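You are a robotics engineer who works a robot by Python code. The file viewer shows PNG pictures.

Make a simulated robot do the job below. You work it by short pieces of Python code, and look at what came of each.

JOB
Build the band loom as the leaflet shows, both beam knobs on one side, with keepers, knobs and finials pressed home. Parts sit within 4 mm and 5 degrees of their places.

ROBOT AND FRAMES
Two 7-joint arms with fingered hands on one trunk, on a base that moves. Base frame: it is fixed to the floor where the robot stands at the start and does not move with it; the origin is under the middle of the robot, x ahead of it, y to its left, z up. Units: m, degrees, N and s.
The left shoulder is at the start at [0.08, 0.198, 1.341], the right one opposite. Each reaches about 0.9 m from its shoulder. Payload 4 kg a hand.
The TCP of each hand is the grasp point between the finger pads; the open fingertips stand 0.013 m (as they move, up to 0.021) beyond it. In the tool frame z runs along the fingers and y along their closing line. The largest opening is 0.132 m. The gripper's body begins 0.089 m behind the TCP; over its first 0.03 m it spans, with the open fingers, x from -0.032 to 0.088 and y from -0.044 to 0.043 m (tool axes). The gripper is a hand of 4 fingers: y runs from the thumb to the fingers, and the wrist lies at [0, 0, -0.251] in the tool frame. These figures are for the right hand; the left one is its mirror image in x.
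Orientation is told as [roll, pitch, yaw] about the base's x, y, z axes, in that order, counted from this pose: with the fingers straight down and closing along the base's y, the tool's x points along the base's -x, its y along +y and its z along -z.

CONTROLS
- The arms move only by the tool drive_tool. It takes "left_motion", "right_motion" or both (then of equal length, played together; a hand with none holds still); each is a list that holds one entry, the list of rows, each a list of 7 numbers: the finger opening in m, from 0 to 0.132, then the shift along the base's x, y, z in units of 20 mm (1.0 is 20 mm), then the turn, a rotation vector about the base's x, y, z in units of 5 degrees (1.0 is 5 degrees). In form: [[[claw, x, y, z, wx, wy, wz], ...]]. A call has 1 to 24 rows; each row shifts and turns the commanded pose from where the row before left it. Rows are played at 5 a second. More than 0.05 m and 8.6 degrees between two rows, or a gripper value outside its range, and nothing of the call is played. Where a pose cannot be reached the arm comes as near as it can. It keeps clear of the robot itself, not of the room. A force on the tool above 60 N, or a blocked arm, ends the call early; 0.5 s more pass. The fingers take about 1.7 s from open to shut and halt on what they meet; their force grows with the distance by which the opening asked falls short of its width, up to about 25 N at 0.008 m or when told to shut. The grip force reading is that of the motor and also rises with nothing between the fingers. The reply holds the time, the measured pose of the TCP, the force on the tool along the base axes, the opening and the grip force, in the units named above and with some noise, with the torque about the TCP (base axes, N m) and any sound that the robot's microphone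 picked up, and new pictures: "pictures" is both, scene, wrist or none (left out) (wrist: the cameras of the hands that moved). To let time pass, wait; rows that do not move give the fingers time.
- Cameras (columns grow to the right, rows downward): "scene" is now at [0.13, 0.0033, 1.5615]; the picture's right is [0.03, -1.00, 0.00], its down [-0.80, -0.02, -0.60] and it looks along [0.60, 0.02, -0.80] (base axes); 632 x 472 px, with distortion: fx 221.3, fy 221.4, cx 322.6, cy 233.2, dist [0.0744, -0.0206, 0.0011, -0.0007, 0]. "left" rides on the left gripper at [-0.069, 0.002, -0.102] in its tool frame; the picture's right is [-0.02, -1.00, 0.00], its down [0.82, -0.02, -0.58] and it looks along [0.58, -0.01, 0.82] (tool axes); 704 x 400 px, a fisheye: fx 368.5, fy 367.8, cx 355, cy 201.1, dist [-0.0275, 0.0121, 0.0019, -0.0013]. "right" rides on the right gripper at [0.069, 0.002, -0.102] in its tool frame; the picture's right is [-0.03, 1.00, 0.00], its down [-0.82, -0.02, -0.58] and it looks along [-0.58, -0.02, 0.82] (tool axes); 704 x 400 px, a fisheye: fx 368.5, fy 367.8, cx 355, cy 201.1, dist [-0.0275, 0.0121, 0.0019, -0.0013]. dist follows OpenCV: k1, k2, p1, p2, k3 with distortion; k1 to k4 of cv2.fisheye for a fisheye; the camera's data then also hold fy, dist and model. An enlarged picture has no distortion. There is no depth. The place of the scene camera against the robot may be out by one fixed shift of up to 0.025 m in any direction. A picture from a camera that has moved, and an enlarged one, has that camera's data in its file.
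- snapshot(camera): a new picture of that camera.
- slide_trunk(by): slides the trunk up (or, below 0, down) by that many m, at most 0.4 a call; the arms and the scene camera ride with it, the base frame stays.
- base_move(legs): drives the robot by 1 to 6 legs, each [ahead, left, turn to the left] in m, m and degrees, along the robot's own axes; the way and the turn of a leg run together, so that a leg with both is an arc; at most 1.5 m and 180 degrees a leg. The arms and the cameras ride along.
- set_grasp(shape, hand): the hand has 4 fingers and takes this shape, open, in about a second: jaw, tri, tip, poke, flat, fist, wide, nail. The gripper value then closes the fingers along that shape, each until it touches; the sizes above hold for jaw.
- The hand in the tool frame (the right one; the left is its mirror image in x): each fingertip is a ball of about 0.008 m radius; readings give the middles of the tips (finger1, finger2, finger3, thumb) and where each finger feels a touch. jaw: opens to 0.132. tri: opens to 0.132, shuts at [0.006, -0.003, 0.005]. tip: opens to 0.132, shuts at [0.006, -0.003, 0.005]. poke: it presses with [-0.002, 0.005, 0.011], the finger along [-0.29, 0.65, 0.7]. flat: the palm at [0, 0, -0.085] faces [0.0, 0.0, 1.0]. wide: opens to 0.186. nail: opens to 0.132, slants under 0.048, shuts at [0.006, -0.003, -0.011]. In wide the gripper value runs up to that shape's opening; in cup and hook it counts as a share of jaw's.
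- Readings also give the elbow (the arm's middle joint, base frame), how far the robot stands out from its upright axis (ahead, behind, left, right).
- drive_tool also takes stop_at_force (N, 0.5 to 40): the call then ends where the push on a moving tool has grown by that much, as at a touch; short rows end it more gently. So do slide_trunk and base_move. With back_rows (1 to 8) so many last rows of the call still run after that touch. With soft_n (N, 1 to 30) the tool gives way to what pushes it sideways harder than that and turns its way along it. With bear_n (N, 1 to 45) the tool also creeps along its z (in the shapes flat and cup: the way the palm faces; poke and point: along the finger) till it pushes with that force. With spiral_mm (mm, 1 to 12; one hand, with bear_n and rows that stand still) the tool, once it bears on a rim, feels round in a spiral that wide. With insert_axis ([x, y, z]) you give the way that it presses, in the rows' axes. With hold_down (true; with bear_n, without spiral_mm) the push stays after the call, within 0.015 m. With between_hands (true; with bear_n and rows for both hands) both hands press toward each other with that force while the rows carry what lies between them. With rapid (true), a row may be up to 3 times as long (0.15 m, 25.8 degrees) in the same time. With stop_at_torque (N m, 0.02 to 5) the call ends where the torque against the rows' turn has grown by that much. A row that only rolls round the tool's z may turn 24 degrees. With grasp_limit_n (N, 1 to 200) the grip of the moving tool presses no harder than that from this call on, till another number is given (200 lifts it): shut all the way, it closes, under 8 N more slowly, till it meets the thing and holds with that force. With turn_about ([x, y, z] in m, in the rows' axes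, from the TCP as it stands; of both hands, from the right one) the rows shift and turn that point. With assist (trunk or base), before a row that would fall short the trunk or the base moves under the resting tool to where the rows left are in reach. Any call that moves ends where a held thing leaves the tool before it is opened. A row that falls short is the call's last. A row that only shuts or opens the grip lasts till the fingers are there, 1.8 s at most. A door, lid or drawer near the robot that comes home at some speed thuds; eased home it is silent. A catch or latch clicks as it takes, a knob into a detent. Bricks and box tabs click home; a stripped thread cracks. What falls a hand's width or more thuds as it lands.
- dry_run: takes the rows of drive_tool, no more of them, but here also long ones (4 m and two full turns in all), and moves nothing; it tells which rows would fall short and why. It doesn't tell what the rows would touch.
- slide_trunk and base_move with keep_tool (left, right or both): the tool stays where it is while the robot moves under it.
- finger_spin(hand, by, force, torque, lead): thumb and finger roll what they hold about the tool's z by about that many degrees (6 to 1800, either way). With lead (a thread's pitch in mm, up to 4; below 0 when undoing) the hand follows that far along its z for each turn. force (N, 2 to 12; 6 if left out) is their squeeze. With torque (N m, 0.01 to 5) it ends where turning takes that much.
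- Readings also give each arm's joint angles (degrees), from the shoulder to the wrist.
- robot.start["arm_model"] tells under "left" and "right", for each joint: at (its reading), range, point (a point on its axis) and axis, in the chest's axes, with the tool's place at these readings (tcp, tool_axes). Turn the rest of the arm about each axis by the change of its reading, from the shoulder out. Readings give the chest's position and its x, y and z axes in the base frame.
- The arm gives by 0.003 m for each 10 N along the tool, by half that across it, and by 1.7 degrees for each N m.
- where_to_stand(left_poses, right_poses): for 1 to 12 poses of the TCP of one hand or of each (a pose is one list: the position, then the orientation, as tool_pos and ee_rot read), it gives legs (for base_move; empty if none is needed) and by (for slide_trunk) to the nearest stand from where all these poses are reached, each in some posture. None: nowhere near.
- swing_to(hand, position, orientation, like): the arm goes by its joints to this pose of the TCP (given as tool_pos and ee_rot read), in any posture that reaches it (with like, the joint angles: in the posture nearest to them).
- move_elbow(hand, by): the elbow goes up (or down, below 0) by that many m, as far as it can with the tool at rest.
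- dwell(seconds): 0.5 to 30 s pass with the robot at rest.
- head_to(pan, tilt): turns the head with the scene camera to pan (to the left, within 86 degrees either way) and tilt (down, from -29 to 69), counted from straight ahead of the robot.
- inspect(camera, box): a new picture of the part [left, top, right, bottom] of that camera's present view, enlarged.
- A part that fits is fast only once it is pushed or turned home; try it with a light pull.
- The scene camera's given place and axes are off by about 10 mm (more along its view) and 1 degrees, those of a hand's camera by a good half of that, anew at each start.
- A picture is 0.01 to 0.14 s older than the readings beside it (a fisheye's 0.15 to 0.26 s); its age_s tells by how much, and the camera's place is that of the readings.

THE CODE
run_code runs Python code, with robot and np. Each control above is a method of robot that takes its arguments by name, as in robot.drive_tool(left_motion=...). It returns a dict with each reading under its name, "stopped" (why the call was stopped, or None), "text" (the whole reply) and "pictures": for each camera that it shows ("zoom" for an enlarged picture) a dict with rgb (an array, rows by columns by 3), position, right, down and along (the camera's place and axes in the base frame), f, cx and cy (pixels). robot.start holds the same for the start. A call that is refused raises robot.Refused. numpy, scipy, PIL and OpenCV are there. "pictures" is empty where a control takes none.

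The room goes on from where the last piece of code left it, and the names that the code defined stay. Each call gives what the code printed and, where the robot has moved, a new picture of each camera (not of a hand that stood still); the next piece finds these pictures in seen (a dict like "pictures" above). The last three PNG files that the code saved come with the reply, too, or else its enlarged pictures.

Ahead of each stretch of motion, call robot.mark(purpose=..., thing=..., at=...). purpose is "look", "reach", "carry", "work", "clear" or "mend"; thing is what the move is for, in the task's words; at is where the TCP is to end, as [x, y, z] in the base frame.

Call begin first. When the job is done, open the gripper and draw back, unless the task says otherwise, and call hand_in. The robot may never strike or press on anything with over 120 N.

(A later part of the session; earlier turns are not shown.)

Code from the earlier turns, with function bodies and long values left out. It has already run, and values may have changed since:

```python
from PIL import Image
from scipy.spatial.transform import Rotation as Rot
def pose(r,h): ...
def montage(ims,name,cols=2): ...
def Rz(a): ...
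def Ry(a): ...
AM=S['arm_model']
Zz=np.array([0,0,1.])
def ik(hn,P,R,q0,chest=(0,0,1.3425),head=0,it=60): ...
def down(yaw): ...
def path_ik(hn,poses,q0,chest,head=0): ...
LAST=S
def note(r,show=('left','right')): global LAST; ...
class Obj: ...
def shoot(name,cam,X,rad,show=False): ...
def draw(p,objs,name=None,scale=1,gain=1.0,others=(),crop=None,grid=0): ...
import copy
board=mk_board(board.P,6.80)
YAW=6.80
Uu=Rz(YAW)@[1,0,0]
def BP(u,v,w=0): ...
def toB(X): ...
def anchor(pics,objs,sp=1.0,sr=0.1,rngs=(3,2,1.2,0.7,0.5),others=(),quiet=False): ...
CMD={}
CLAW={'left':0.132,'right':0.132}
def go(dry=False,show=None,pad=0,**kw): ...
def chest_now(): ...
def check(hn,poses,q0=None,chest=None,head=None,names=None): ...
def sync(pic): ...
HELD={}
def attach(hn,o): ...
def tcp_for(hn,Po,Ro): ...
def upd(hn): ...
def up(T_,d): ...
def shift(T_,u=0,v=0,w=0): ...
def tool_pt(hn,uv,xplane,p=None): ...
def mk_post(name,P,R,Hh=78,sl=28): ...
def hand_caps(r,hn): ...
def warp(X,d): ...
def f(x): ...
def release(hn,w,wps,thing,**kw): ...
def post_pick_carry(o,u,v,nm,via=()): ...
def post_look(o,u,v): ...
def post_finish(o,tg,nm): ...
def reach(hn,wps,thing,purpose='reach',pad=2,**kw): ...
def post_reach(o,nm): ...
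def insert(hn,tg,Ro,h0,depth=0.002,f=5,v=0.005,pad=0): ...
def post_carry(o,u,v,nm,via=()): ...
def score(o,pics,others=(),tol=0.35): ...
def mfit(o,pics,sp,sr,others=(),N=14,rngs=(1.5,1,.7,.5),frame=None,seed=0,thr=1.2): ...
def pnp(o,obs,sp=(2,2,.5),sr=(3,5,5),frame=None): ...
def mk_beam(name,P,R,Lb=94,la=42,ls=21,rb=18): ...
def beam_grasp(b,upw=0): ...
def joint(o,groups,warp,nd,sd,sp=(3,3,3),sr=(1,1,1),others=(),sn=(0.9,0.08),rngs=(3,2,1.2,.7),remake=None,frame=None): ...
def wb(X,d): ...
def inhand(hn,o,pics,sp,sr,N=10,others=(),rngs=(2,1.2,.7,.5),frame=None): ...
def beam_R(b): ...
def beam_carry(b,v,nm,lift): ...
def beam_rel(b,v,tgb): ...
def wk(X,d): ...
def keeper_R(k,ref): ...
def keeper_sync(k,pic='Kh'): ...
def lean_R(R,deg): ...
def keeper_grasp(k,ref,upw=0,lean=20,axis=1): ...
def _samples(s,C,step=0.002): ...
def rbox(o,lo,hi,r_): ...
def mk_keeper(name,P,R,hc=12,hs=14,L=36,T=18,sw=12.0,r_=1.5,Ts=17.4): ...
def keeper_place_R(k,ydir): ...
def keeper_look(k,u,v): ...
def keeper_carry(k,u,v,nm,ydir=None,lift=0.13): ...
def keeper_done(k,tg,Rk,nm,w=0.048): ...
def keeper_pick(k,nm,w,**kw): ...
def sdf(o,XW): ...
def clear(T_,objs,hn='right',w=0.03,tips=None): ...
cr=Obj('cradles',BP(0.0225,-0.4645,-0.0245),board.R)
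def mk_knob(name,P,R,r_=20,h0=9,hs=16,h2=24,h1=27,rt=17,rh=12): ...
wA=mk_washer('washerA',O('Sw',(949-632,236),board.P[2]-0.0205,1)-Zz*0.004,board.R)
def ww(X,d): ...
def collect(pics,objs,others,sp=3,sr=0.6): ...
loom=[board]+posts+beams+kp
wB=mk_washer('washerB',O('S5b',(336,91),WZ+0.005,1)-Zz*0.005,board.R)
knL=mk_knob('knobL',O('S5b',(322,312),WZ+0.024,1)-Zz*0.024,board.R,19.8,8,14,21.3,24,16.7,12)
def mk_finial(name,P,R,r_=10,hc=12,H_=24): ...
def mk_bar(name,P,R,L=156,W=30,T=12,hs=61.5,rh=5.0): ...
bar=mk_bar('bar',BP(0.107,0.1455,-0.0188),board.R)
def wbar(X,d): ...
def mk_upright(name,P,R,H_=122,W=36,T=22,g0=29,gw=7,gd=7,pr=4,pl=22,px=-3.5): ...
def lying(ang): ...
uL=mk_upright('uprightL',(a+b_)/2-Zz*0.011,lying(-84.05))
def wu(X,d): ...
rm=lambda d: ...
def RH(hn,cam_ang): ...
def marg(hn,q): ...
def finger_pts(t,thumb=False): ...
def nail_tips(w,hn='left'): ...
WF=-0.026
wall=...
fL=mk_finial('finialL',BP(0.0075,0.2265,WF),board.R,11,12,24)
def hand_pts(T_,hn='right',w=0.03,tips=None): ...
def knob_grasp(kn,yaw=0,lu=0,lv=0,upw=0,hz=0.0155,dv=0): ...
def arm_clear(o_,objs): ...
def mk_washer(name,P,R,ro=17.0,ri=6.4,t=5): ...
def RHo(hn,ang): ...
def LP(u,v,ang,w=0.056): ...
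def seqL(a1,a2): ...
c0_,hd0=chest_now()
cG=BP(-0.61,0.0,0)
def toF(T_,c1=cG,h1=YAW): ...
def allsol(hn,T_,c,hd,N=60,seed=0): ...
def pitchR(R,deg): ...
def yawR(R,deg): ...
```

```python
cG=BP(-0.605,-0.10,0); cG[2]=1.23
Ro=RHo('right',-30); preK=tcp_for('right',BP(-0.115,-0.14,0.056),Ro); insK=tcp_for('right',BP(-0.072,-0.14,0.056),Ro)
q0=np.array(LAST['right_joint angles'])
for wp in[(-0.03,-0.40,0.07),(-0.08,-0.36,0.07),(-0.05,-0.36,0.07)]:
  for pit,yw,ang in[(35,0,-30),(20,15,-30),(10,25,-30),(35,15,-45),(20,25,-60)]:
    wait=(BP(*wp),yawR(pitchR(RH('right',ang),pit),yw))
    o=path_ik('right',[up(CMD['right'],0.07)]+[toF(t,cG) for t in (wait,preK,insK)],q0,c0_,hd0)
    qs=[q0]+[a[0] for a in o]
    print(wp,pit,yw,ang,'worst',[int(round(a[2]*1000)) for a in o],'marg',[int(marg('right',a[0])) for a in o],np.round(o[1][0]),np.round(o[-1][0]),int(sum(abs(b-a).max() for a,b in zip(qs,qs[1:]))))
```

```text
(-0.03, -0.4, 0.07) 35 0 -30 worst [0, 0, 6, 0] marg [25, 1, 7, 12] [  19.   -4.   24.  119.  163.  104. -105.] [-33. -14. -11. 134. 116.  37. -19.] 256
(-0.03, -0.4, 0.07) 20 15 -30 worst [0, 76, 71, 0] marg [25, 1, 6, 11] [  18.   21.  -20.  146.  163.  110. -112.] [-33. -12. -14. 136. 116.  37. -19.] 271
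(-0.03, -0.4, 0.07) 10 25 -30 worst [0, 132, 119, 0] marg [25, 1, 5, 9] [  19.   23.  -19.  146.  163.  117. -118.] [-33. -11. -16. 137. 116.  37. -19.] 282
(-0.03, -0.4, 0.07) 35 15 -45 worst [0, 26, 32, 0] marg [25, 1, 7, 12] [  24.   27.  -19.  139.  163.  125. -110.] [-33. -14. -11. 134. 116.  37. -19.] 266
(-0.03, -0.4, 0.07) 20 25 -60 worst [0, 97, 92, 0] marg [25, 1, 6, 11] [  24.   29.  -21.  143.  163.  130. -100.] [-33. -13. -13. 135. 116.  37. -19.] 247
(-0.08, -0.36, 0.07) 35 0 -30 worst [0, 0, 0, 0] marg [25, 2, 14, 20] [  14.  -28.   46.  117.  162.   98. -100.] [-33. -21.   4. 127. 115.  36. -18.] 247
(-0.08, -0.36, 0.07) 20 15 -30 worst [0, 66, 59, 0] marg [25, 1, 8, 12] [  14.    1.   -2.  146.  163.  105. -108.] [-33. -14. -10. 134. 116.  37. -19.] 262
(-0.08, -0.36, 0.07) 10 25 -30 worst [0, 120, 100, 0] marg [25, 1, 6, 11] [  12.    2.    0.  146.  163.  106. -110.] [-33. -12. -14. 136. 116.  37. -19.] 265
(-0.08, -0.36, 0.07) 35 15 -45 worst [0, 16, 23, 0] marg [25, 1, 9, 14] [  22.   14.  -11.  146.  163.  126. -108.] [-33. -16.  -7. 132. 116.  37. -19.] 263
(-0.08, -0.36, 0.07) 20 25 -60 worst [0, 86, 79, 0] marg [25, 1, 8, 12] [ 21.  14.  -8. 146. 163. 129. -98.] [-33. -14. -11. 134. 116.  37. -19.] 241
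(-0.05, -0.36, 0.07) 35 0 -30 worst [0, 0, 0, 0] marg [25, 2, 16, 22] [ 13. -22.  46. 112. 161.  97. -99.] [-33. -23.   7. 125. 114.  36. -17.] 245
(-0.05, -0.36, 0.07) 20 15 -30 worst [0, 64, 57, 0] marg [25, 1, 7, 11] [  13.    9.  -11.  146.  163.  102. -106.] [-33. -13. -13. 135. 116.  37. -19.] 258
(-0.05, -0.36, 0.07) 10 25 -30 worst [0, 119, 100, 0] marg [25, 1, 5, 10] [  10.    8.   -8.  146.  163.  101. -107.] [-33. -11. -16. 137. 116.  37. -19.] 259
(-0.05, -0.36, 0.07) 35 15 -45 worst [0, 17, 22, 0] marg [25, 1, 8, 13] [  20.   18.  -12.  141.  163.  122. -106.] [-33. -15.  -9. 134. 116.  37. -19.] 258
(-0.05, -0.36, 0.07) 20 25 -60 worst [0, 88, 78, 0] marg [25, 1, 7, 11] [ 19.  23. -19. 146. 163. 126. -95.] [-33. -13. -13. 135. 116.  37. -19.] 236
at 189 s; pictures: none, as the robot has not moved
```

```python
best=[]
for ang in(-110,-90,-70):
  Ro=RHo('right',ang); preK=tcp_for('right',BP(-0.115,-0.14,0.056),Ro); insK=tcp_for('right',BP(-0.072,-0.14,0.056),Ro)
  for wp in[(0.0,-0.45,0.09),(0.0,-0.38,0.09),(-0.04,-0.40,0.08)]:
    for pit,yw,a2 in[(70,0,-150),(55,0,-135),(55,-15,-135),(45,-15,-120),(30,-15,-110),(60,-20,-110)]:
      wait=(BP(*wp),yawR(pitchR(RH('right',a2),pit),yw)); mid=(BP(-0.125,-0.24,0.07),yawR(pitchR(RH('right',ang),8),0))
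      o=path_ik('right',[up(CMD['right'],0.07)]+[toF(t,cG) for t in (wait,mid,preK,insK)],q0,c0_,hd0)
      qs=[q0]+[a[0] for a in o]
      best.append((max(a[2] for a in o)>0.002,-min(marg('right',a[0]) for a in o),ang,wp,pit,yw,a2,[int(marg('right',a[0])) for a in o],np.round(o[1][0]),np.round(o[2][0]),np.round(o[-1][0]),int(sum(abs(b-a).max() for a,b in zip(qs,qs[1:])))))
best.sort(key=lambda a:a[:2])
for b in best[:10]: print(b)
```

```text
(np.False_, np.float64(-12.332256106977496), -70, (0.0, -0.38, 0.09), 30, -15, -110, [25, 20, 12, 20, 25], array([  5.,  -8.,  35., 110., 143.,  93.,  -0.]), array([-21., -38.,  17., 135., 133.,  44.,   1.]), array([-35., -22.,   5., 121.,  96.,  35.,  41.]), 191)
(np.False_, np.float64(-12.107420586155882), -70, (0.0, -0.38, 0.09), 55, -15, -135, [25, 27, 12, 20, 25], array([  7.,   6.,  47.,  89., 124., 136.,  -1.]), array([-21., -38.,  17., 135., 133.,  44.,   1.]), array([-35., -22.,   5., 122.,  96.,  35.,  41.]), 213)
(np.False_, np.float64(-11.977592348844638), -70, (-0.04, -0.4, 0.08), 30, -15, -110, [25, 16, 11, 20, 25], array([  9., -16.,  35., 117., 148.,  91.,  -3.]), array([-21., -38.,  16., 135., 133.,  44.,   1.]), array([-35., -22.,   5., 122.,  96.,  35.,  41.]), 196)
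(np.False_, np.float64(-11.866426748203423), -70, (0.0, -0.38, 0.09), 45, -15, -120, [25, 31, 11, 20, 25], array([  6.,  -0.,  43.,  99., 133., 120.,  -5.]), array([-21., -38.,  16., 135., 133.,  44.,   1.]), array([-35., -22.,   4., 122.,  96.,  35.,  41.]), 206)
(np.False_, np.float64(-11.60519603947779), -70, (0.0, -0.38, 0.09), 60, -20, -110, [25, 22, 11, 19, 24], array([  5.,   7.,  54.,  79., 117., 142., -25.]), array([-21., -37.,  16., 135., 133.,  44.,   1.]), array([-35., -22.,   4., 122.,  96.,  35.,  41.]), 224)
(np.False_, np.float64(-11.435562239345956), -70, (-0.04, -0.4, 0.08), 55, -15, -135, [25, 25, 11, 19, 24], array([ 11.,  -2.,  50.,  96., 124., 139.,  -5.]), array([-21., -37.,  15., 136., 133.,  44.,   1.]), array([-35., -21.,   4., 122.,  96.,  35.,  40.]), 221)
(np.False_, np.float64(-11.397381365549933), -70, (-0.04, -0.4, 0.08), 45, -15, -120, [25, 28, 11, 19, 24], array([ 10.,  -8.,  44., 106., 135., 121.,  -8.]), array([-21., -37.,  15., 136., 133.,  44.,   1.]), array([-35., -21.,   4., 122.,  96.,  35.,  40.]), 214)
(np.False_, np.float64(-11.346355322568854), -70, (0.0, -0.45, 0.09), 55, -15, -135, [25, 29, 11, 19, 24], array([ 16.,   9.,  45.,  87., 131., 134.,  -6.]), array([-21., -37.,  15., 136., 133.,  44.,   1.]), array([-35., -21.,   4., 122.,  96.,  35.,  40.]), 208)
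(np.False_, np.float64(-11.265025519336405), -70, (0.0, -0.45, 0.09), 45, -15, -120, [25, 22, 11, 19, 24], array([ 17.,   2.,  41.,  97., 141., 118., -11.]), array([-21., -37.,  15., 136., 134.,  44.,   1.]), array([-35., -21.,   4., 122.,  96.,  35.,  40.]), 202)
(np.False_, np.float64(-11.186568947551876), -90, (0.0, -0.38, 0.09), 30, -15, -110, [25, 20, 11, 21, 26], array([  5.,  -8.,  35., 110., 143.,  93.,  -0.]), array([-21., -37.,  15., 136., 134.,  44.,  21.]), array([-37., -20.,   2., 121.,  88.,  39.,  66.]), 196)
at 189 s; pictures: none, as the robot has not moved
```

```python
aW=-35
RoW=RHo('left',aW); preW=tcp_for('left',BP(-0.15,-0.14,0.056),RoW)
waitR=(BP(0.0,-0.40,0.09),yawR(pitchR(RH('right',-120),40),-15))
wl=[up(CMD['left'],0.07),toF(preW,cG)]; wr=[up(CMD['right'],0.07),toF(waitR,cG)]
print(np.round(toB(wl[-1][0])*1000),np.round(toB(wr[-1][0])*1000))
go(left=dict(wps=wl,n=22),right=dict(wps=wr,n=22),dry=True)
print(LAST['left_gripper_width'],CLAW)
```

```text
[  48. -155.  233.] [ 197. -416.  266.]
left rows 22 worst 0.1 end q [-62. -35.  43.  96. -62. -75. 150.]
right rows 22 worst 0.1 end q [  9.  -2.  39. 104. 139. 111.  -2.]
every row is in reach
left fingertips at the last pose, as now bent (base frame): [[0.597, 0.025, 1.167], [0.595, 0.044, 1.137], [0.599, 0.022, 1.121], [0.6, 0.001, 1.151]]
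right fingertips at the last pose, as now bent (base frame): [[0.775, -0.219, 1.16], [0.79, -0.19, 1.173], [0.807, -0.209, 1.195], [0.79, -0.238, 1.181]]
0.0123 {'left': 0.0, 'right': 0.0}
at 189 s; pictures: scene
```

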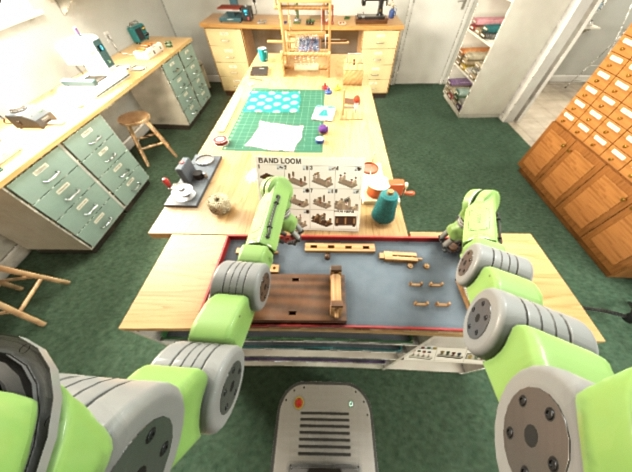

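```python
robot.mark(purpose='carry',thing='washer and knob',at=list(map(float,wl[-1][0])))
r=go(left=dict(wps=wl,n=22),right=dict(wps=wr,n=22))
print(r.get('left_touch'),r.get('right_touch'))
```

```text
t=194.3 stopped=None
 left: P=[0.6083, 0.0249, 1.1441] rot=[90.2, -55.3, -83.3] F=[0.7, 0.2, 0.0] T=[0.02, 0.02, 0.01] w=0.0122 g=5.2 q=[-62.1, -33.8, 41.8, 96.1, -62.0, -74.5, 150.3]
 right: P=[0.7869, -0.2134, 1.1803] rot=[-45.6, -22.7, 61.0] F=[0.0, 0.6, -0.5] T=[0.0, -0.02, 0.0] w=0.0208 g=12.1 q=[8.6, -2.0, 40.3, 102.9, 138.8, 111.6, -2.1]
  left_touch: [[-0.0138, 0.0078, -0.0041], [0.0143, 0.0071, -0.0047], [0.0134, -0.0089, -0.0029], [-0.0142, -0.0095, -0.0042]]
  right_touch: [[0.0149, 0.0127, 0.0031], [-0.0148, 0.0127, 0.0046], [-0.0147, -0.0132, 0.004], [0.0153, -0.0118, 0.0043]]
  left joints allow a turn about the tool's z of: [340.0, -20.0]
  right joints allow a turn about the tool's z of: [180.0, -170.0]
  left in board mm [  47.4 -155.7  232. ] minus aim mm [-0.1 -0.6 -0.9] deg [-0.3  -0.13  0.08]
  right in board mm [ 196.5 -413.5  268.2] minus aim mm [-0.6  2.3  2.1] deg [ 0.31  0.12 -0.15]
[[-0.0138, 0.0078, -0.0041], [0.0143, 0.0071, -0.0047], [0.0134, -0.0089, -0.0029], [-0.0142, -0.0095, -0.0042]] [[0.0149, 0.0127, 0.0031], [-0.0148, 0.0127, 0.0046], [-0.0147, -0.0132, 0.004], [0.0153, -0.0118, 0.0043]]
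at 194 s; pictures: scene, right, left
```

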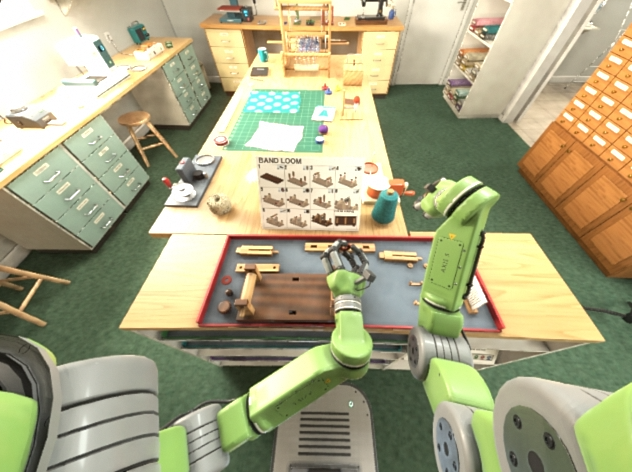

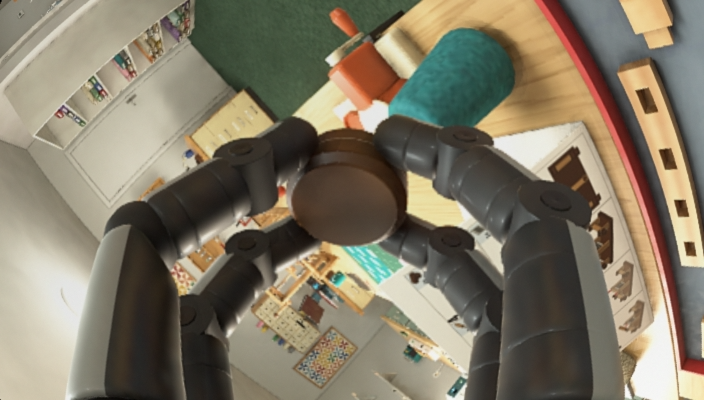

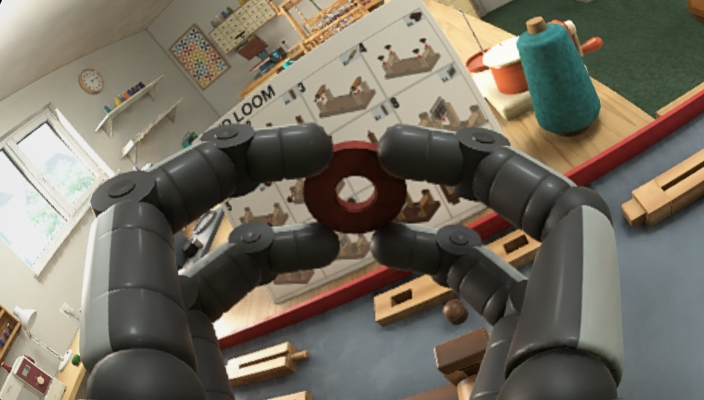

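```python
for i,b in enumerate([[256,155,312,232],[308,155,368,232]]):
    p=robot.inspect(camera='scene',box=b)['pictures']['zoom']; Image.fromarray(p['rgb']).save(f'lf{i}.png')
p=robot.inspect(camera='left',box=[290,0,500,170])['pictures']['zoom']; Image.fromarray(p['rgb']).save('lf2.png')
```

```text
at 194 s; pictures: lf0.png, lf1.png, lf2.png
```

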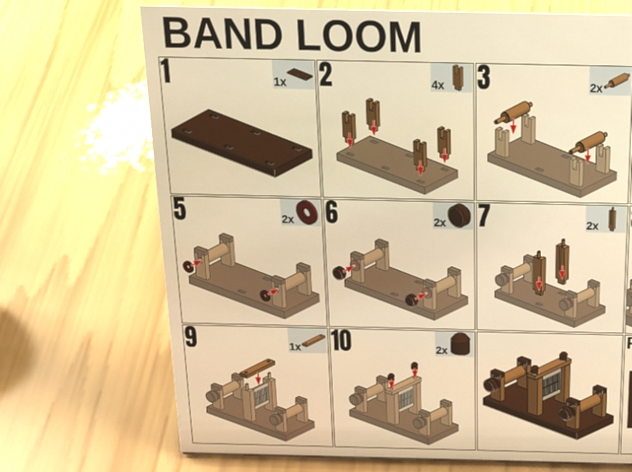

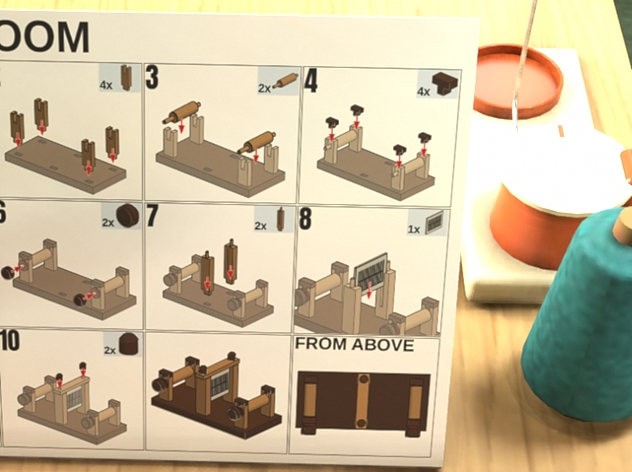

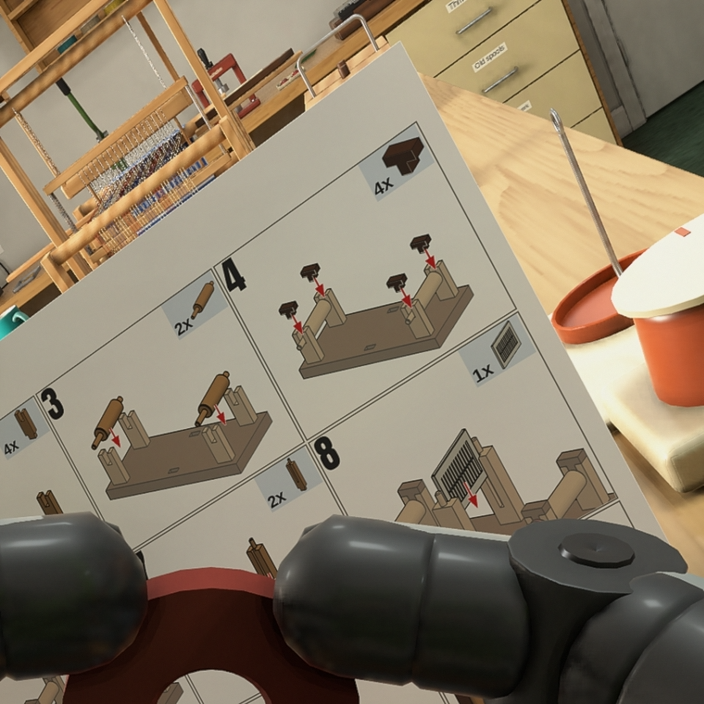

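```python
def resync(r):
    for hn in('left','right'):
        CMD[hn]=pose(r,hn)
        if hn in HELD: upd(hn)
    c,hd=chest_now(); print(' chest board',np.round(toB(c)*1000),'z',c[2],'head',round(hd,2),'| left',np.round(toB(CMD['left'][0])*1000,1),'right',np.round(toB(CMD['right'][0])*1000,1))
c,hd=chest_now(); d=Rz(hd).T@(cG-c); print(d)
robot.mark(purpose='carry',thing='washer',at=list(map(float,preW[0])))
r=note(robot.base_move(legs=[[float(d[0]),float(d[1]),0.0]])); resync(r)
```

```text
[-0.1946  0.012  -0.1755]
t=196.4 stopped=None
 left: P=[0.413, 0.0146, 1.1447] rot=[90.2, -55.3, -83.4] F=[-0.1, 0.1, -0.8] T=[-0.02, 0.06, 0.02] w=0.0122 g=5.4 q=[-62.2, -33.8, 41.9, 96.2, -61.9, -74.5, 150.2]
 right: P=[0.5915, -0.2243, 1.1825] rot=[-46.0, -22.3, 61.1] F=[0.8, 0.5, -0.6] T=[0.01, 0.04, 0.02] w=0.0208 g=12.2 q=[8.4, -2.1, 40.4, 102.9, 138.4, 111.5, -2.3]
  left_touch: [[-0.0132, 0.0077, -0.0046], [0.014, 0.007, -0.0034], [0.0143, -0.009, -0.0036], [-0.0137, -0.01, -0.004]]
  right_touch: [[0.0152, 0.0132, 0.0038], [-0.0148, 0.0124, 0.0038], [-0.0148, -0.0133, 0.0043], [0.0154, -0.0125, 0.0038]]
 chest board [-605.  -99.  493.] z 1.4048 head 6.55 | left [-147.7 -142.7  232.6] right [   1.2 -401.1  270.4]
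at 196 s; pictures: scene, right, left
```

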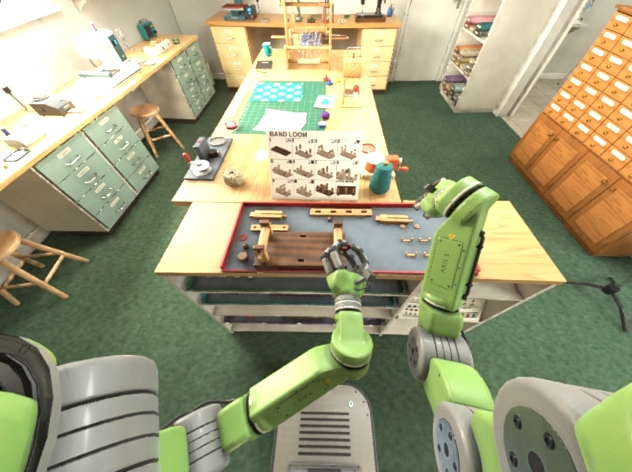

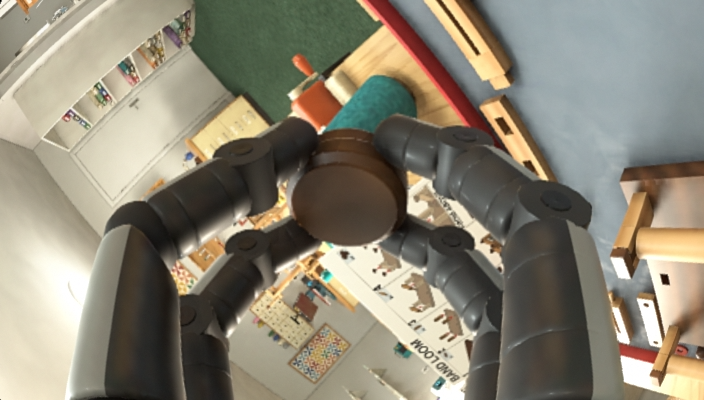

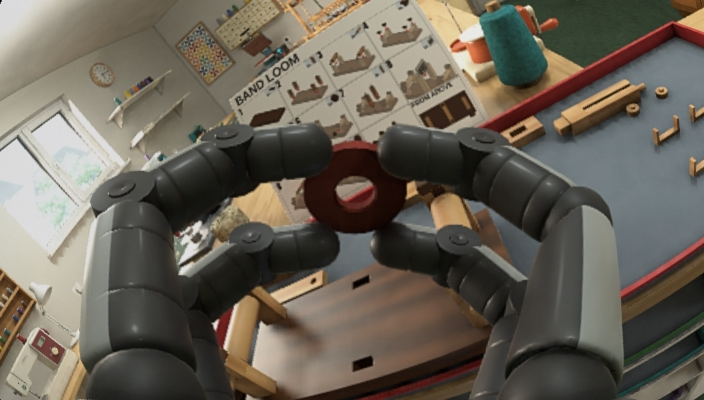

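```python
shoot('G_l','left',BP(0,0.03,0.02),0.2)
anchor(['G_l'],loom,sp=2,sr=0.2)
draw('G_l',loom,'a.png',gain=1.5)
print(clear(up(CMD['left'],-0.176),loom,'left',tips=nail_tips(0.0123)), clear(up(CMD['right'],-0.176),loom+list(cr) if isinstance(cr,(list,tuple)) else loom,'right',0.02))
```

```text
anchor ('left', 196.4) board axes mm [ 1.31 -1.54 -1.73] deg [-0.04  0.31 -0.07] n 498 med 0.08
{} {}
at 196 s; pictures: a.png
```

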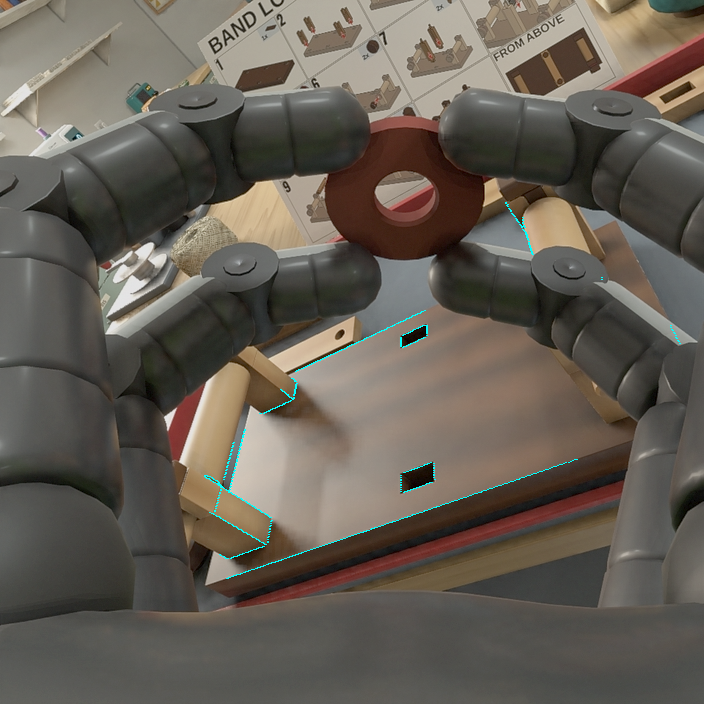

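```python
robot.mark(purpose='carry',thing='washer',at=list(map(float,preW[0])))
r=note(robot.slide_trunk(by=-0.174)); resync(r)
```

```text
t=199.0 stopped=None
 left: P=[0.4134, 0.0146, 0.9718] rot=[90.0, -55.3, -83.3] F=[-0.4, 0.7, 0.3] T=[-0.01, 0.0, -0.01] w=0.0122 g=5.2 q=[-62.2, -33.5, 41.2, 96.7, -61.8, -74.6, 150.0]
 right: P=[0.593, -0.225, 1.0071] rot=[-45.9, -22.3, 61.1] F=[0.3, 0.1, -0.6] T=[0.0, 0.01, -0.03] w=0.0207 g=12.1 q=[8.4, -2.1, 40.3, 102.9, 138.4, 111.4, -2.2]
  left_touch: [[-0.0143, 0.0079, -0.0038], [0.0144, 0.0073, -0.0036], [0.0142, -0.0088, -0.0032], [-0.0136, -0.0106, -0.0046]]
  right_touch: [[0.0153, 0.0136, 0.0035], [-0.0148, 0.0129, 0.0055], [-0.0144, -0.013, 0.004], [0.0143, -0.0123, 0.0044]]
 chest board [-602. -101.  320.] z 1.2322 head 6.55 | left [-147.3 -142.8   59.7] right [   2.6 -402.    95. ]
at 199 s; pictures: scene, right, left
```

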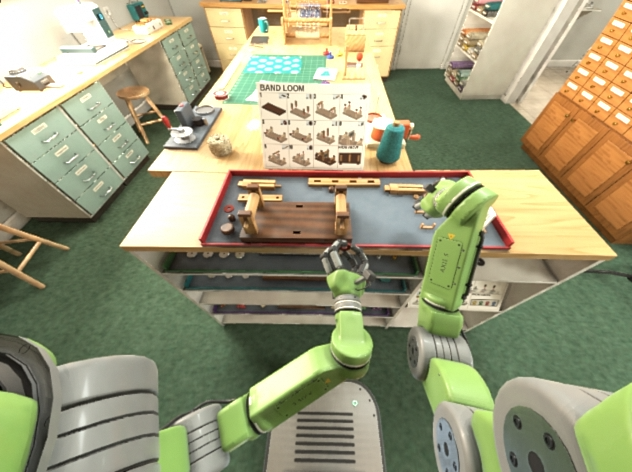

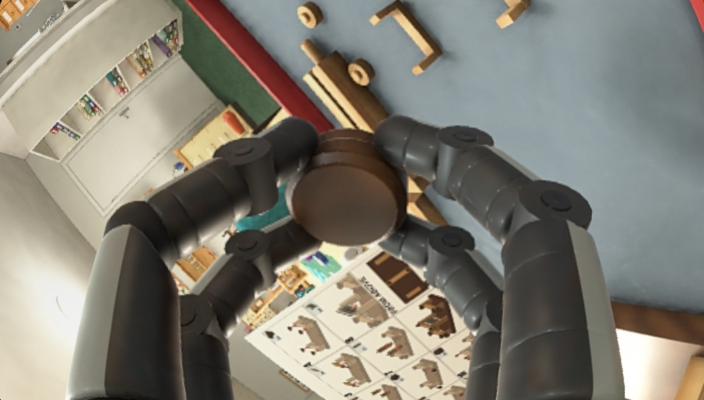

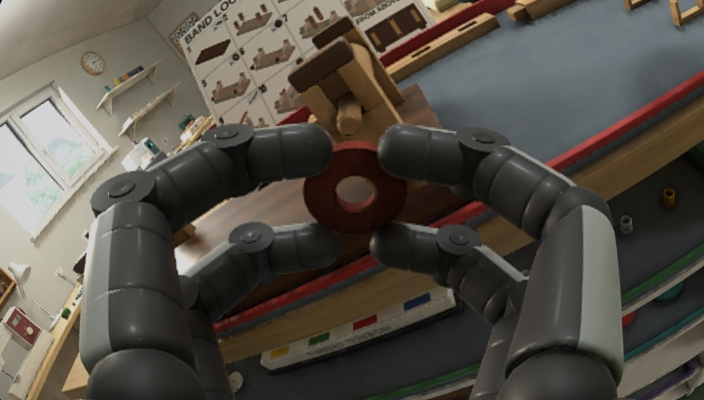

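```python
shoot('wA1','left',BP(-0.075,-0.14,0.055),0.05)
shoot('wA1w','left',BP(-0.04,-0.08,0.03),0.17)
shoot('wA1h','left',wA.P,0.025)
anchor(['wA1','wA1w'],loom,sp=2,sr=0.2,others=[wA]); sync('wA1'); upd('left')
h0=HELD['left'][1].copy()
mfit(wA,['wA1h'],(0.5,1,1),(0.01,2,2),N=8); attach('left',wA); print(np.round(h0*1000,2),np.round(toB(wA.P)*1000,1),board.R.T@wA.R[:,2])
draw('wA1',loom+[wA],'a.png',gain=1.8); draw('wA1h',[wA],'b.png',gain=2); draw('wA1w',loom+[wA],'c.png',gain=1.8)
```

```text
anchor ('left', 199.0) board axes mm [-2.94 -0.26 -3.08] deg [ 0.47 -0.19 -0.15] n 1009 med 0.26
 sync left true-cmd mm [-0.43 -0.   -2.22] deg [ 0.42 -0.14 -0.08]
   score 0.894 mm [ 0.46 -0.22  0.01] deg [-0.   -0.6   0.69]
   score 0.893 mm [ 0.57 -0.17 -0.05] deg [-0.   -0.53  0.71]
   score 0.887 mm [ 0.36 -0.25  0.07] deg [ 0.01 -0.81  0.8 ]
 in hand mm [ 0.31 -0.84  0.89]
[ 0.44 -0.66  0.43] [-146.8 -143.3   56.7] [-0.9999 -0.006  -0.0131]
at 199 s; pictures: a.png, b.png, c.png
```

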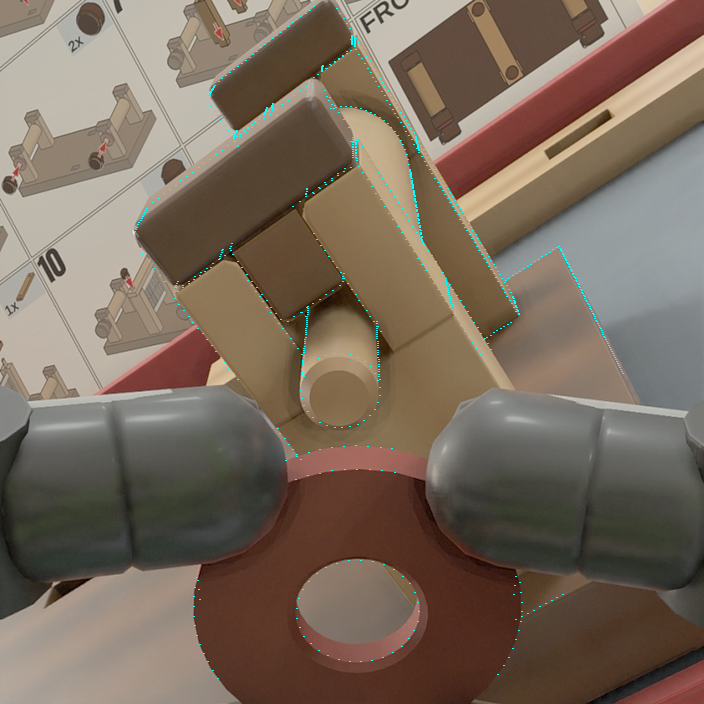

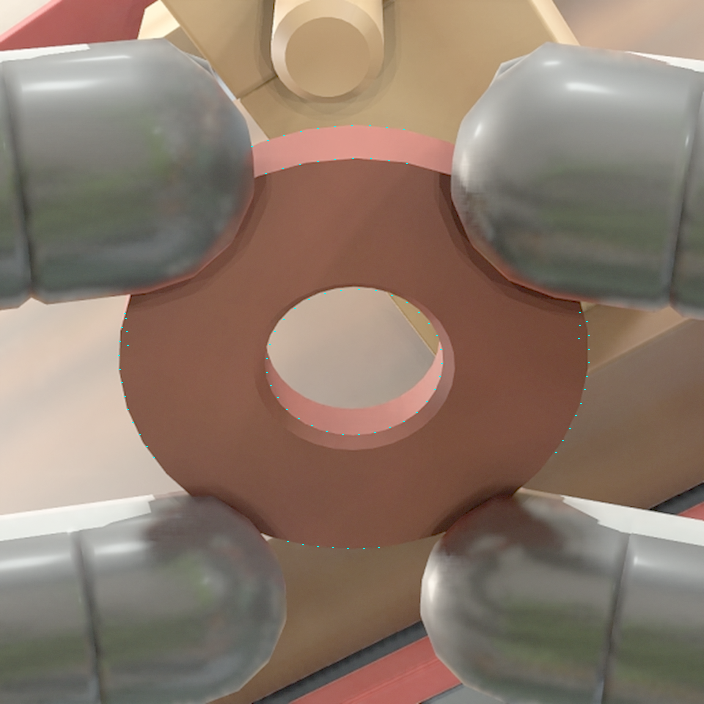

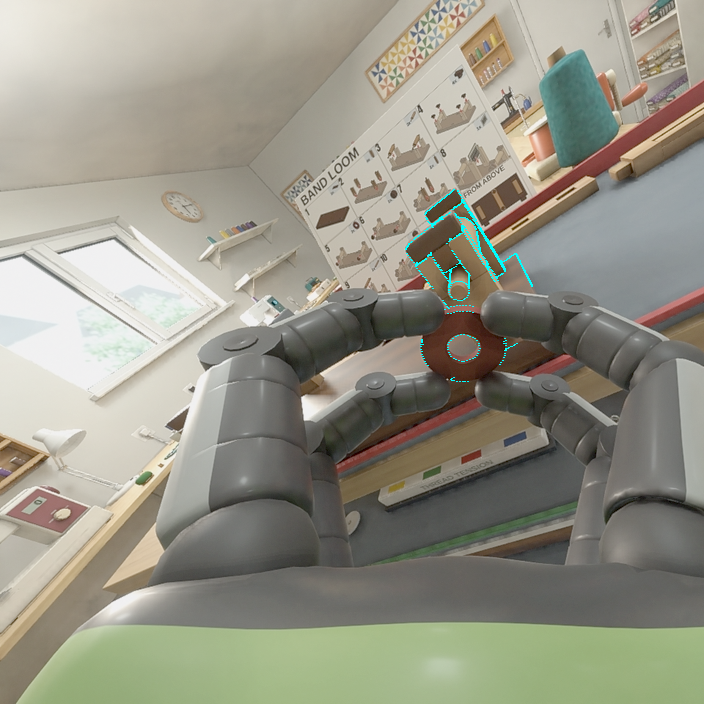

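```python
def mk_axle(v):
    o=Obj('axle',BP(-0.067,v,0.056),board.R@np.array([[0,0,-1],[0,1,0],[1,0,0.]])); o.cyl(6,0,19.7,rims=(1,)); o.circle(4.55,21.1); return o
axR=mk_axle(-0.14); print(np.linalg.det(axR.R))
mfit(axR,['wA1'],(0.5,1,1),(0.01,0.01,0.01),others=[wA],N=8); print(np.round(toB(axR.P)*1000,2))
draw('wA1',[axR],'a.png',gain=1.8,crop=(240,260,440,460),scale=3)
```

```text
1.0000000000000002
   score 0.876 mm [-0.04  0.5  -0.49] deg [-0. -0. -0.]
   score 0.875 mm [ 0.28  0.58 -0.6 ] deg [-0.01 -0.    0.  ]
   score 0.873 mm [ 0.13  0.55 -0.55] deg [ 0.01 -0.    0.  ]
[ -67.04 -139.5    55.51]
at 199 s; pictures: a.png
```

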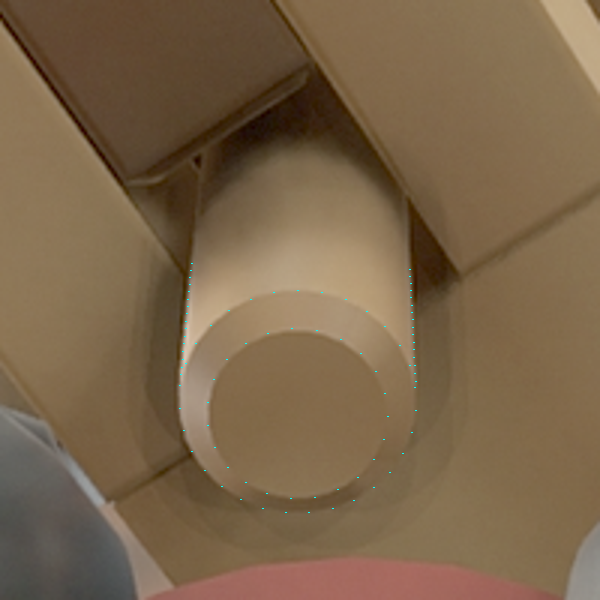

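```python
def axial(Ro):
    a=Ro[:,2]; ax=np.cross(a,-Uu); s=np.linalg.norm(ax); return Rot.from_rotvec(ax/max(s,1e-9)*np.arcsin(min(1,s))).as_matrix()@Ro
RoW=RHo('left',aW)
t=tcp_for('left',axR.P-Uu*0.0255,RoW)
robot.mark(purpose='carry',thing='washer',at=list(map(float,tcp_for('left',axR.P-Uu*0.001,RoW)[0])))
r=go(left=dict(wps=[shift(t,u=-0.015),t],vmax=0.02,ramp=2,blend=0.01),pad=2); upd('left')
shoot('wA2','left',BP(-0.075,-0.14,0.06),0.045)
anchor(['wA2'],loom,sp=1,sr=0.15,others=[wA]); sync('wA2'); upd('left')
ax2=copy.copy(axR); mfit(ax2,['wA2'],(0.3,1,1),(0.01,0.01,0.01),others=[wA],N=6)
print('washer-axle',np.round((wA.P-axR.P)@board.R*1000,2))
draw('wA2',loom+[wA],'a.png',gain=1.8)
```

```text
t=200.9 stopped=None
 left: P=[0.4692, 0.024, 0.969] rot=[89.1, -55.2, -82.9] F=[-0.3, -0.3, 0.0] T=[-0.03, -0.03, -0.02] w=0.0122 g=5.1 q=[-52.3, -28.6, 41.3, 92.2, -61.1, -62.8, 143.3]
  left_mean force: [0.0, 0.09, -0.06]
  left_touch: [[-0.0136, 0.0079, -0.004], [0.014, 0.006, -0.0041], [0.0142, -0.0085, -0.003], [-0.0138, -0.0101, -0.0046]]
  right_mean force: [-0.06, 0.1, -0.1]
  right_touch: [[0.0151, 0.0138, 0.0035], [-0.0146, 0.014, 0.0034], [-0.0148, -0.0135, 0.0041], [0.0141, -0.0117, 0.0036]]
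  left joints allow a turn about the tool's z of: [340.0, -30.0]
  left in board mm [ -90.8 -140.1   56.9] minus aim mm [ 2.6 -1.1  0.6] deg [-0.2  -0.1   0.09]
anchor ('left', 200.9) board axes mm [-2.46 -0.18 -3.07] deg [-0.05  0.05  0.1 ] n 340 med 0.11
 sync left true-cmd mm [ 0.22 -1.7   0.23] deg [-0.26  0.05  0.15]
no edges
no edges
no edges
no edges
no edges
no edges
   score 0.0 mm [0. 0. 0.] deg [0. 0. 0.]
   score -0.003 mm [-0.21 -0.15 -0.11] deg [0. 0. 0.]
   score -0.005 mm [ 0.19  0.07 -0.52] deg [-0.01 -0.    0.  ]
washer-axle [-25.28  -1.69   0.23]
at 201 s; pictures: scene, left, a.png
```

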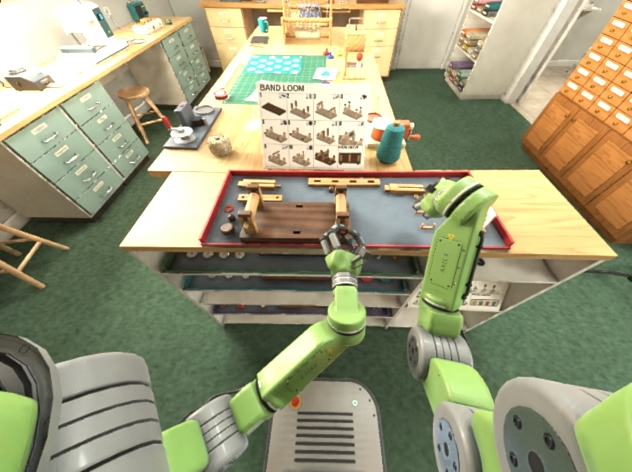

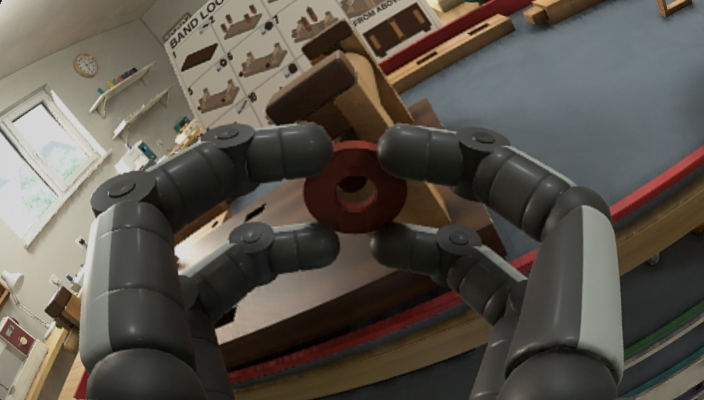

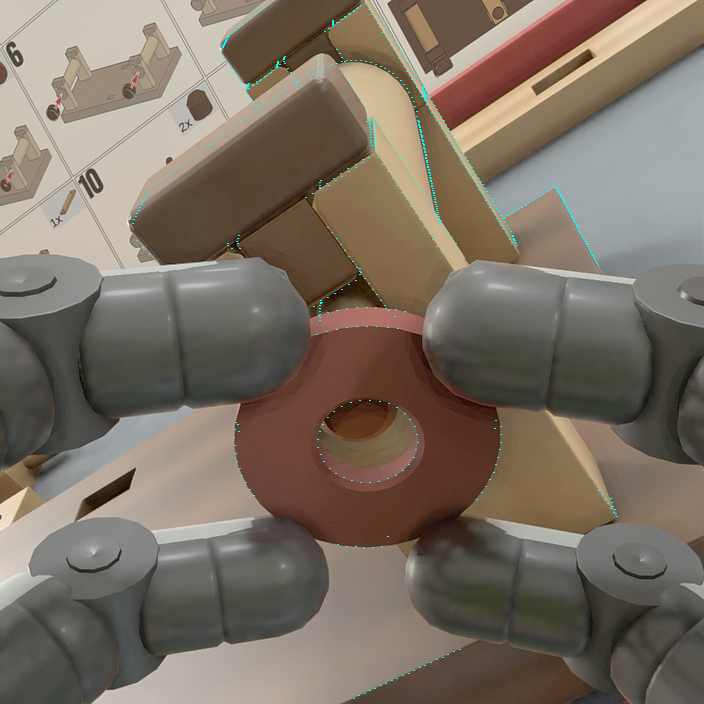

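```python
ax2=copy.copy(axR); mfit(ax2,['wA2'],(0.3,1,1),(0.01,0.01,0.01),N=8,rngs=(1,.7,.5))
montage([draw('wA2',[axR],None,gain=2.2,crop=(280,340,460,520),scale=3),draw('wA2',[ax2],None,gain=2.2,crop=(280,340,460,520),scale=3)],'a.png')
print('washer-axle',np.round((wA.P-ax2.P)@board.R*1000,2))
```

```text
score 0.322 mm [ 0.04 -0.08  0.66] deg [0. 0. 0.]
   score 0.318 mm [-0.16 -0.16  0.77] deg [0. 0. 0.]
   score 0.315 mm [ 0.15 -0.01  0.6 ] deg [ 0.01 -0.    0.  ]
washer-axle [-25.32  -1.62  -0.43]
at 201 s; pictures: a.png
```

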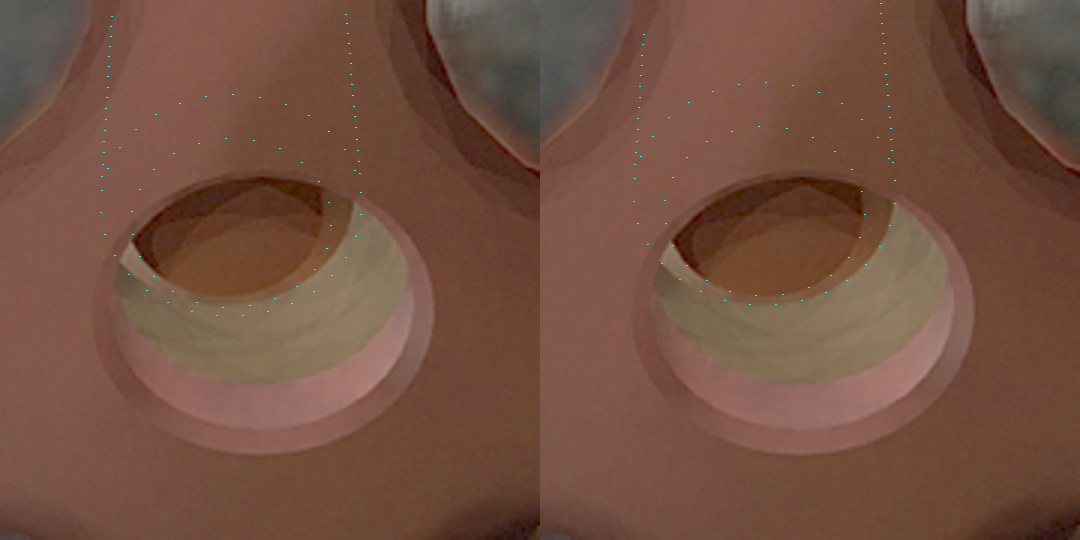

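```python
axR.P=ax2.P.copy()
def slide_on(hn,ax,Ro,g0,g1,f=3,v=0.005,pad=0):
    a=tcp_for(hn,ax.P-Uu*g0,Ro); b=tcp_for(hn,ax.P-Uu*g1,Ro)
    r=go(**{hn:dict(wps=[a,b],blend=0.001,vmax=v,wmax=1.5,ramp=1)},stop_at_force=f,pad=pad); upd(hn)
    print(' off',np.round((HELD[hn][0].P-ax.P)@board.R*1000,1)); return r
r=slide_on('left',axR,RoW,0.0235,0.0008,pad=2)
shoot('wA3','left',BP(-0.07,-0.14,0.06),0.045)
anchor(['wA3'],loom,sp=1,sr=0.15,others=[wA]); sync('wA3'); upd('left'); print('washer-axle',np.round((wA.P-axR.P)@board.R*1000,2))
draw('wA3',loom+[wA],'a.png',gain=1.8)
```

```text
t=203.7 stopped=stopped in row 9 (left hand): the force on the tool changed by as much as was asked; the commanded pose now lies on the row's line, as far along as the tool got
 left: P=[0.4931, 0.0281, 0.9696] rot=[89.2, -55.3, -83.0] F=[-0.3, -1.3, 2.3] T=[-0.02, -0.01, 0.03] w=0.0123 g=5.0 q=[-48.4, -25.8, 41.1, 89.7, -60.8, -58.5, 140.8]
  left_mean force: [-1.07, -0.83, 2.4]
  left_touch: [[-0.0139, 0.0093, -0.0043], [0.0144, 0.0072, -0.004], [0.0129, -0.0092, -0.0048], [-0.0143, -0.0102, -0.0036]]
  right_mean force: [-0.22, 0.25, 0.25]
  right_touch: [[0.0156, 0.0128, 0.0039], [-0.0153, 0.0122, 0.0042], [-0.0148, -0.013, 0.0038], [0.0146, -0.0121, 0.0044]]
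  left joints allow a turn about the tool's z of: [330.0, -30.0]
  stopped in row 9 (left hand): the force on the tool changed by as much as was asked; the commanded pose now lies on the row's line, as far along as the tool got
  left in board mm [ -66.6 -138.8   57.5] minus aim mm [2.1 0.2 0.6] deg [-0.3  -0.16  0.08]
 off [1.3 0.2 0.6]
anchor ('left', 203.7) board axes mm [-3.39 -1.13 -1.86] deg [0.05 0.01 0.14] n 360 med 0.15
 sync left true-cmd mm [-2.53  0.34 -1.02] deg [0.06 0.12 0.06]
washer-axle [-1.21  0.58 -0.46]
at 204 s; pictures: scene, left, a.png
```

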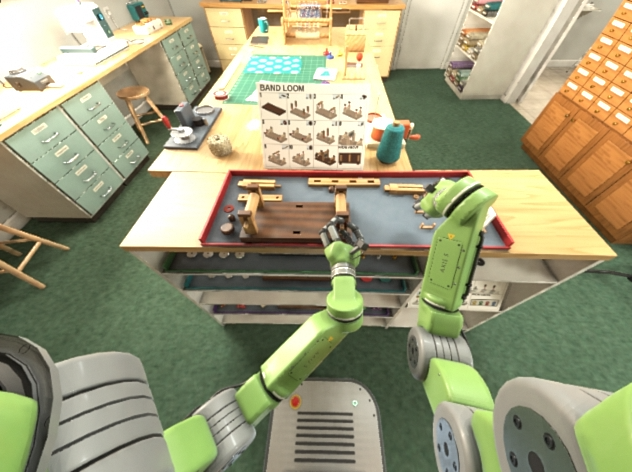

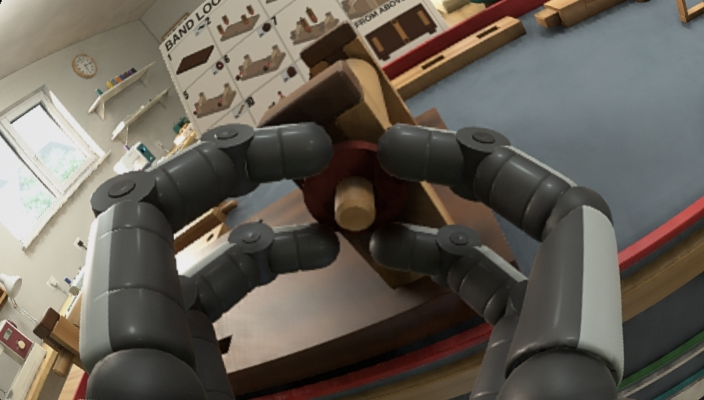

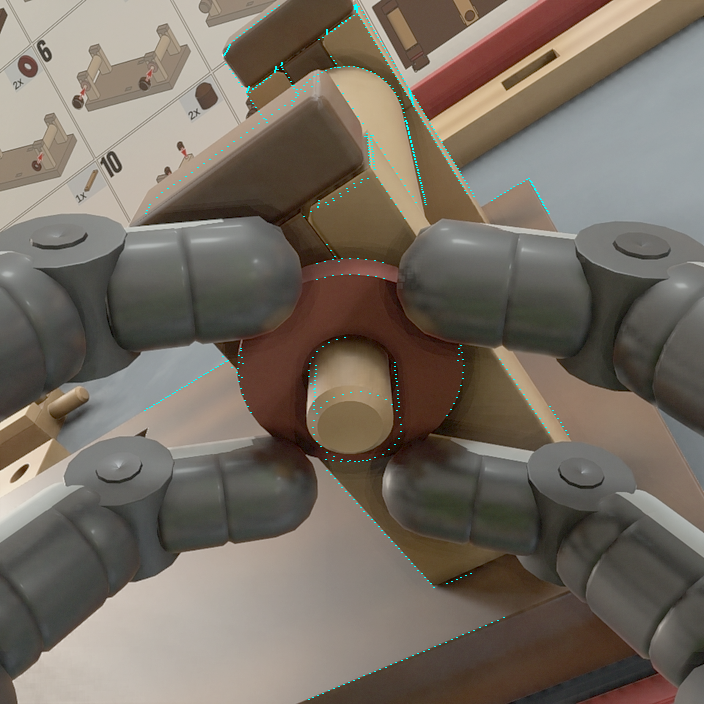

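```python
for o in(wB,fL,knL,bar,uL): print(o.name,np.round(toB(o.P)*1000,1))
print([ (np.round(lo*1000),np.round(hi*1000)) for lo,hi in wall.boxes], np.round(toB(wall.P)*1000,1),WF)
obs=[fL,knL,bar,uL,wall]+loom
for yaw in range(-120,61,10):
    R=down(YAW+yaw); Tn=(wB.P+Zz*0.0004,R); Tj=(wB.P+Zz*0.013,R)
    cn=clear(Tn,obs,'left',tips=nail_tips(0.021)); cj=clear(Tj,obs,'left',0.026)
    print(yaw,'nail',{k:v for k,v in cn.items() if v<6},'jaw',{k:v for k,v in cj.items() if v<6})
```

```text
washerB [ 64.9 253.4 -27.5]
finialL [ 13.4 226.  -26. ]
knobL [-39.3 223.7 -23.7]
bar [107.9 146.7 -19.4]
uprightL [186.3 226.1 -15.8]
[(array([ 0., -8.,  0.]), array([  8., 945.,  27.])), (array([-345.,   -8.,    0.]), array([ 0.,  0., 27.])), (array([-345.,  933.,    0.]), array([  0., 941.,  27.])), (array([-345.,    0.,    0.]), array([-337.,  933.,    8.]))] [ 246.5 -645.   -26. ] -0.026
-120 nail {'bar': -3.3, 'wall': -10.4} jaw {'bar': -0.5, 'wall': -8.1}
-110 nail {'bar': -8.2, 'wall': -5.6, 'post1': 5.9} jaw {'bar': -3.9, 'wall': -4.0, 'post1': 5.9}
-100 nail {'finialL': 1.9, 'bar': -5.0, 'wall': -0.0, 'post1': 5.7} jaw {'finialL': 3.4, 'bar': -3.3, 'wall': 0.9, 'post1': 5.7}
-90 nail {'finialL': -1.1, 'bar': 0.8} jaw {'finialL': 1.7, 'bar': 1.7}
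-80 nail {'finialL': -0.6, 'wall': 0.0, 'post1': 5.3} jaw {'finialL': 3.2, 'wall': 0.9, 'post1': 5.3}
-70 nail {'finialL': 3.4, 'wall': -5.6} jaw {'wall': -4.0}
-60 nail {'wall': -10.4} jaw {'wall': -8.1}
-50 nail {'finialL': 2.3, 'wall': -11.9} jaw {'finialL': 5.5, 'wall': -11.2}
-40 nail {'finialL': -0.5, 'wall': -14.0} jaw {'finialL': 2.3, 'wall': -12.6}
-30 nail {'finialL': 0.2, 'wall': -13.0} jaw {'finialL': 2.0, 'wall': -12.6}
-20 nail {'finialL': 3.7, 'wall': -13.3} jaw {'finialL': 4.8, 'wall': -12.6}
-10 nail {'wall': -13.3} jaw {'wall': -12.2}
0 nail {'bar': 0.2, 'wall': -10.9} jaw {'bar': 1.2, 'wall': -9.6}
10 nail {'bar': -5.5, 'wall': -13.3} jaw {'bar': -3.7, 'wall': -12.2}
20 nail {'bar': -7.8, 'wall': -13.3} jaw {'bar': -3.5, 'wall': -12.6}
30 nail {'bar': -2.8, 'wall': -13.0} jaw {'bar': -0.0, 'wall': -12.6}
40 nail {'bar': 2.6, 'wall': -14.0} jaw {'bar': 5.2, 'wall': -12.6}
50 nail {'bar': 2.7, 'wall': -11.9} jaw {'bar': 4.7, 'wall': -11.2}
60 nail {'bar': -3.3, 'wall': -10.4} jaw {'bar': -0.5, 'wall': -8.1}
at 204 s; pictures: none, as the robot has not moved
```

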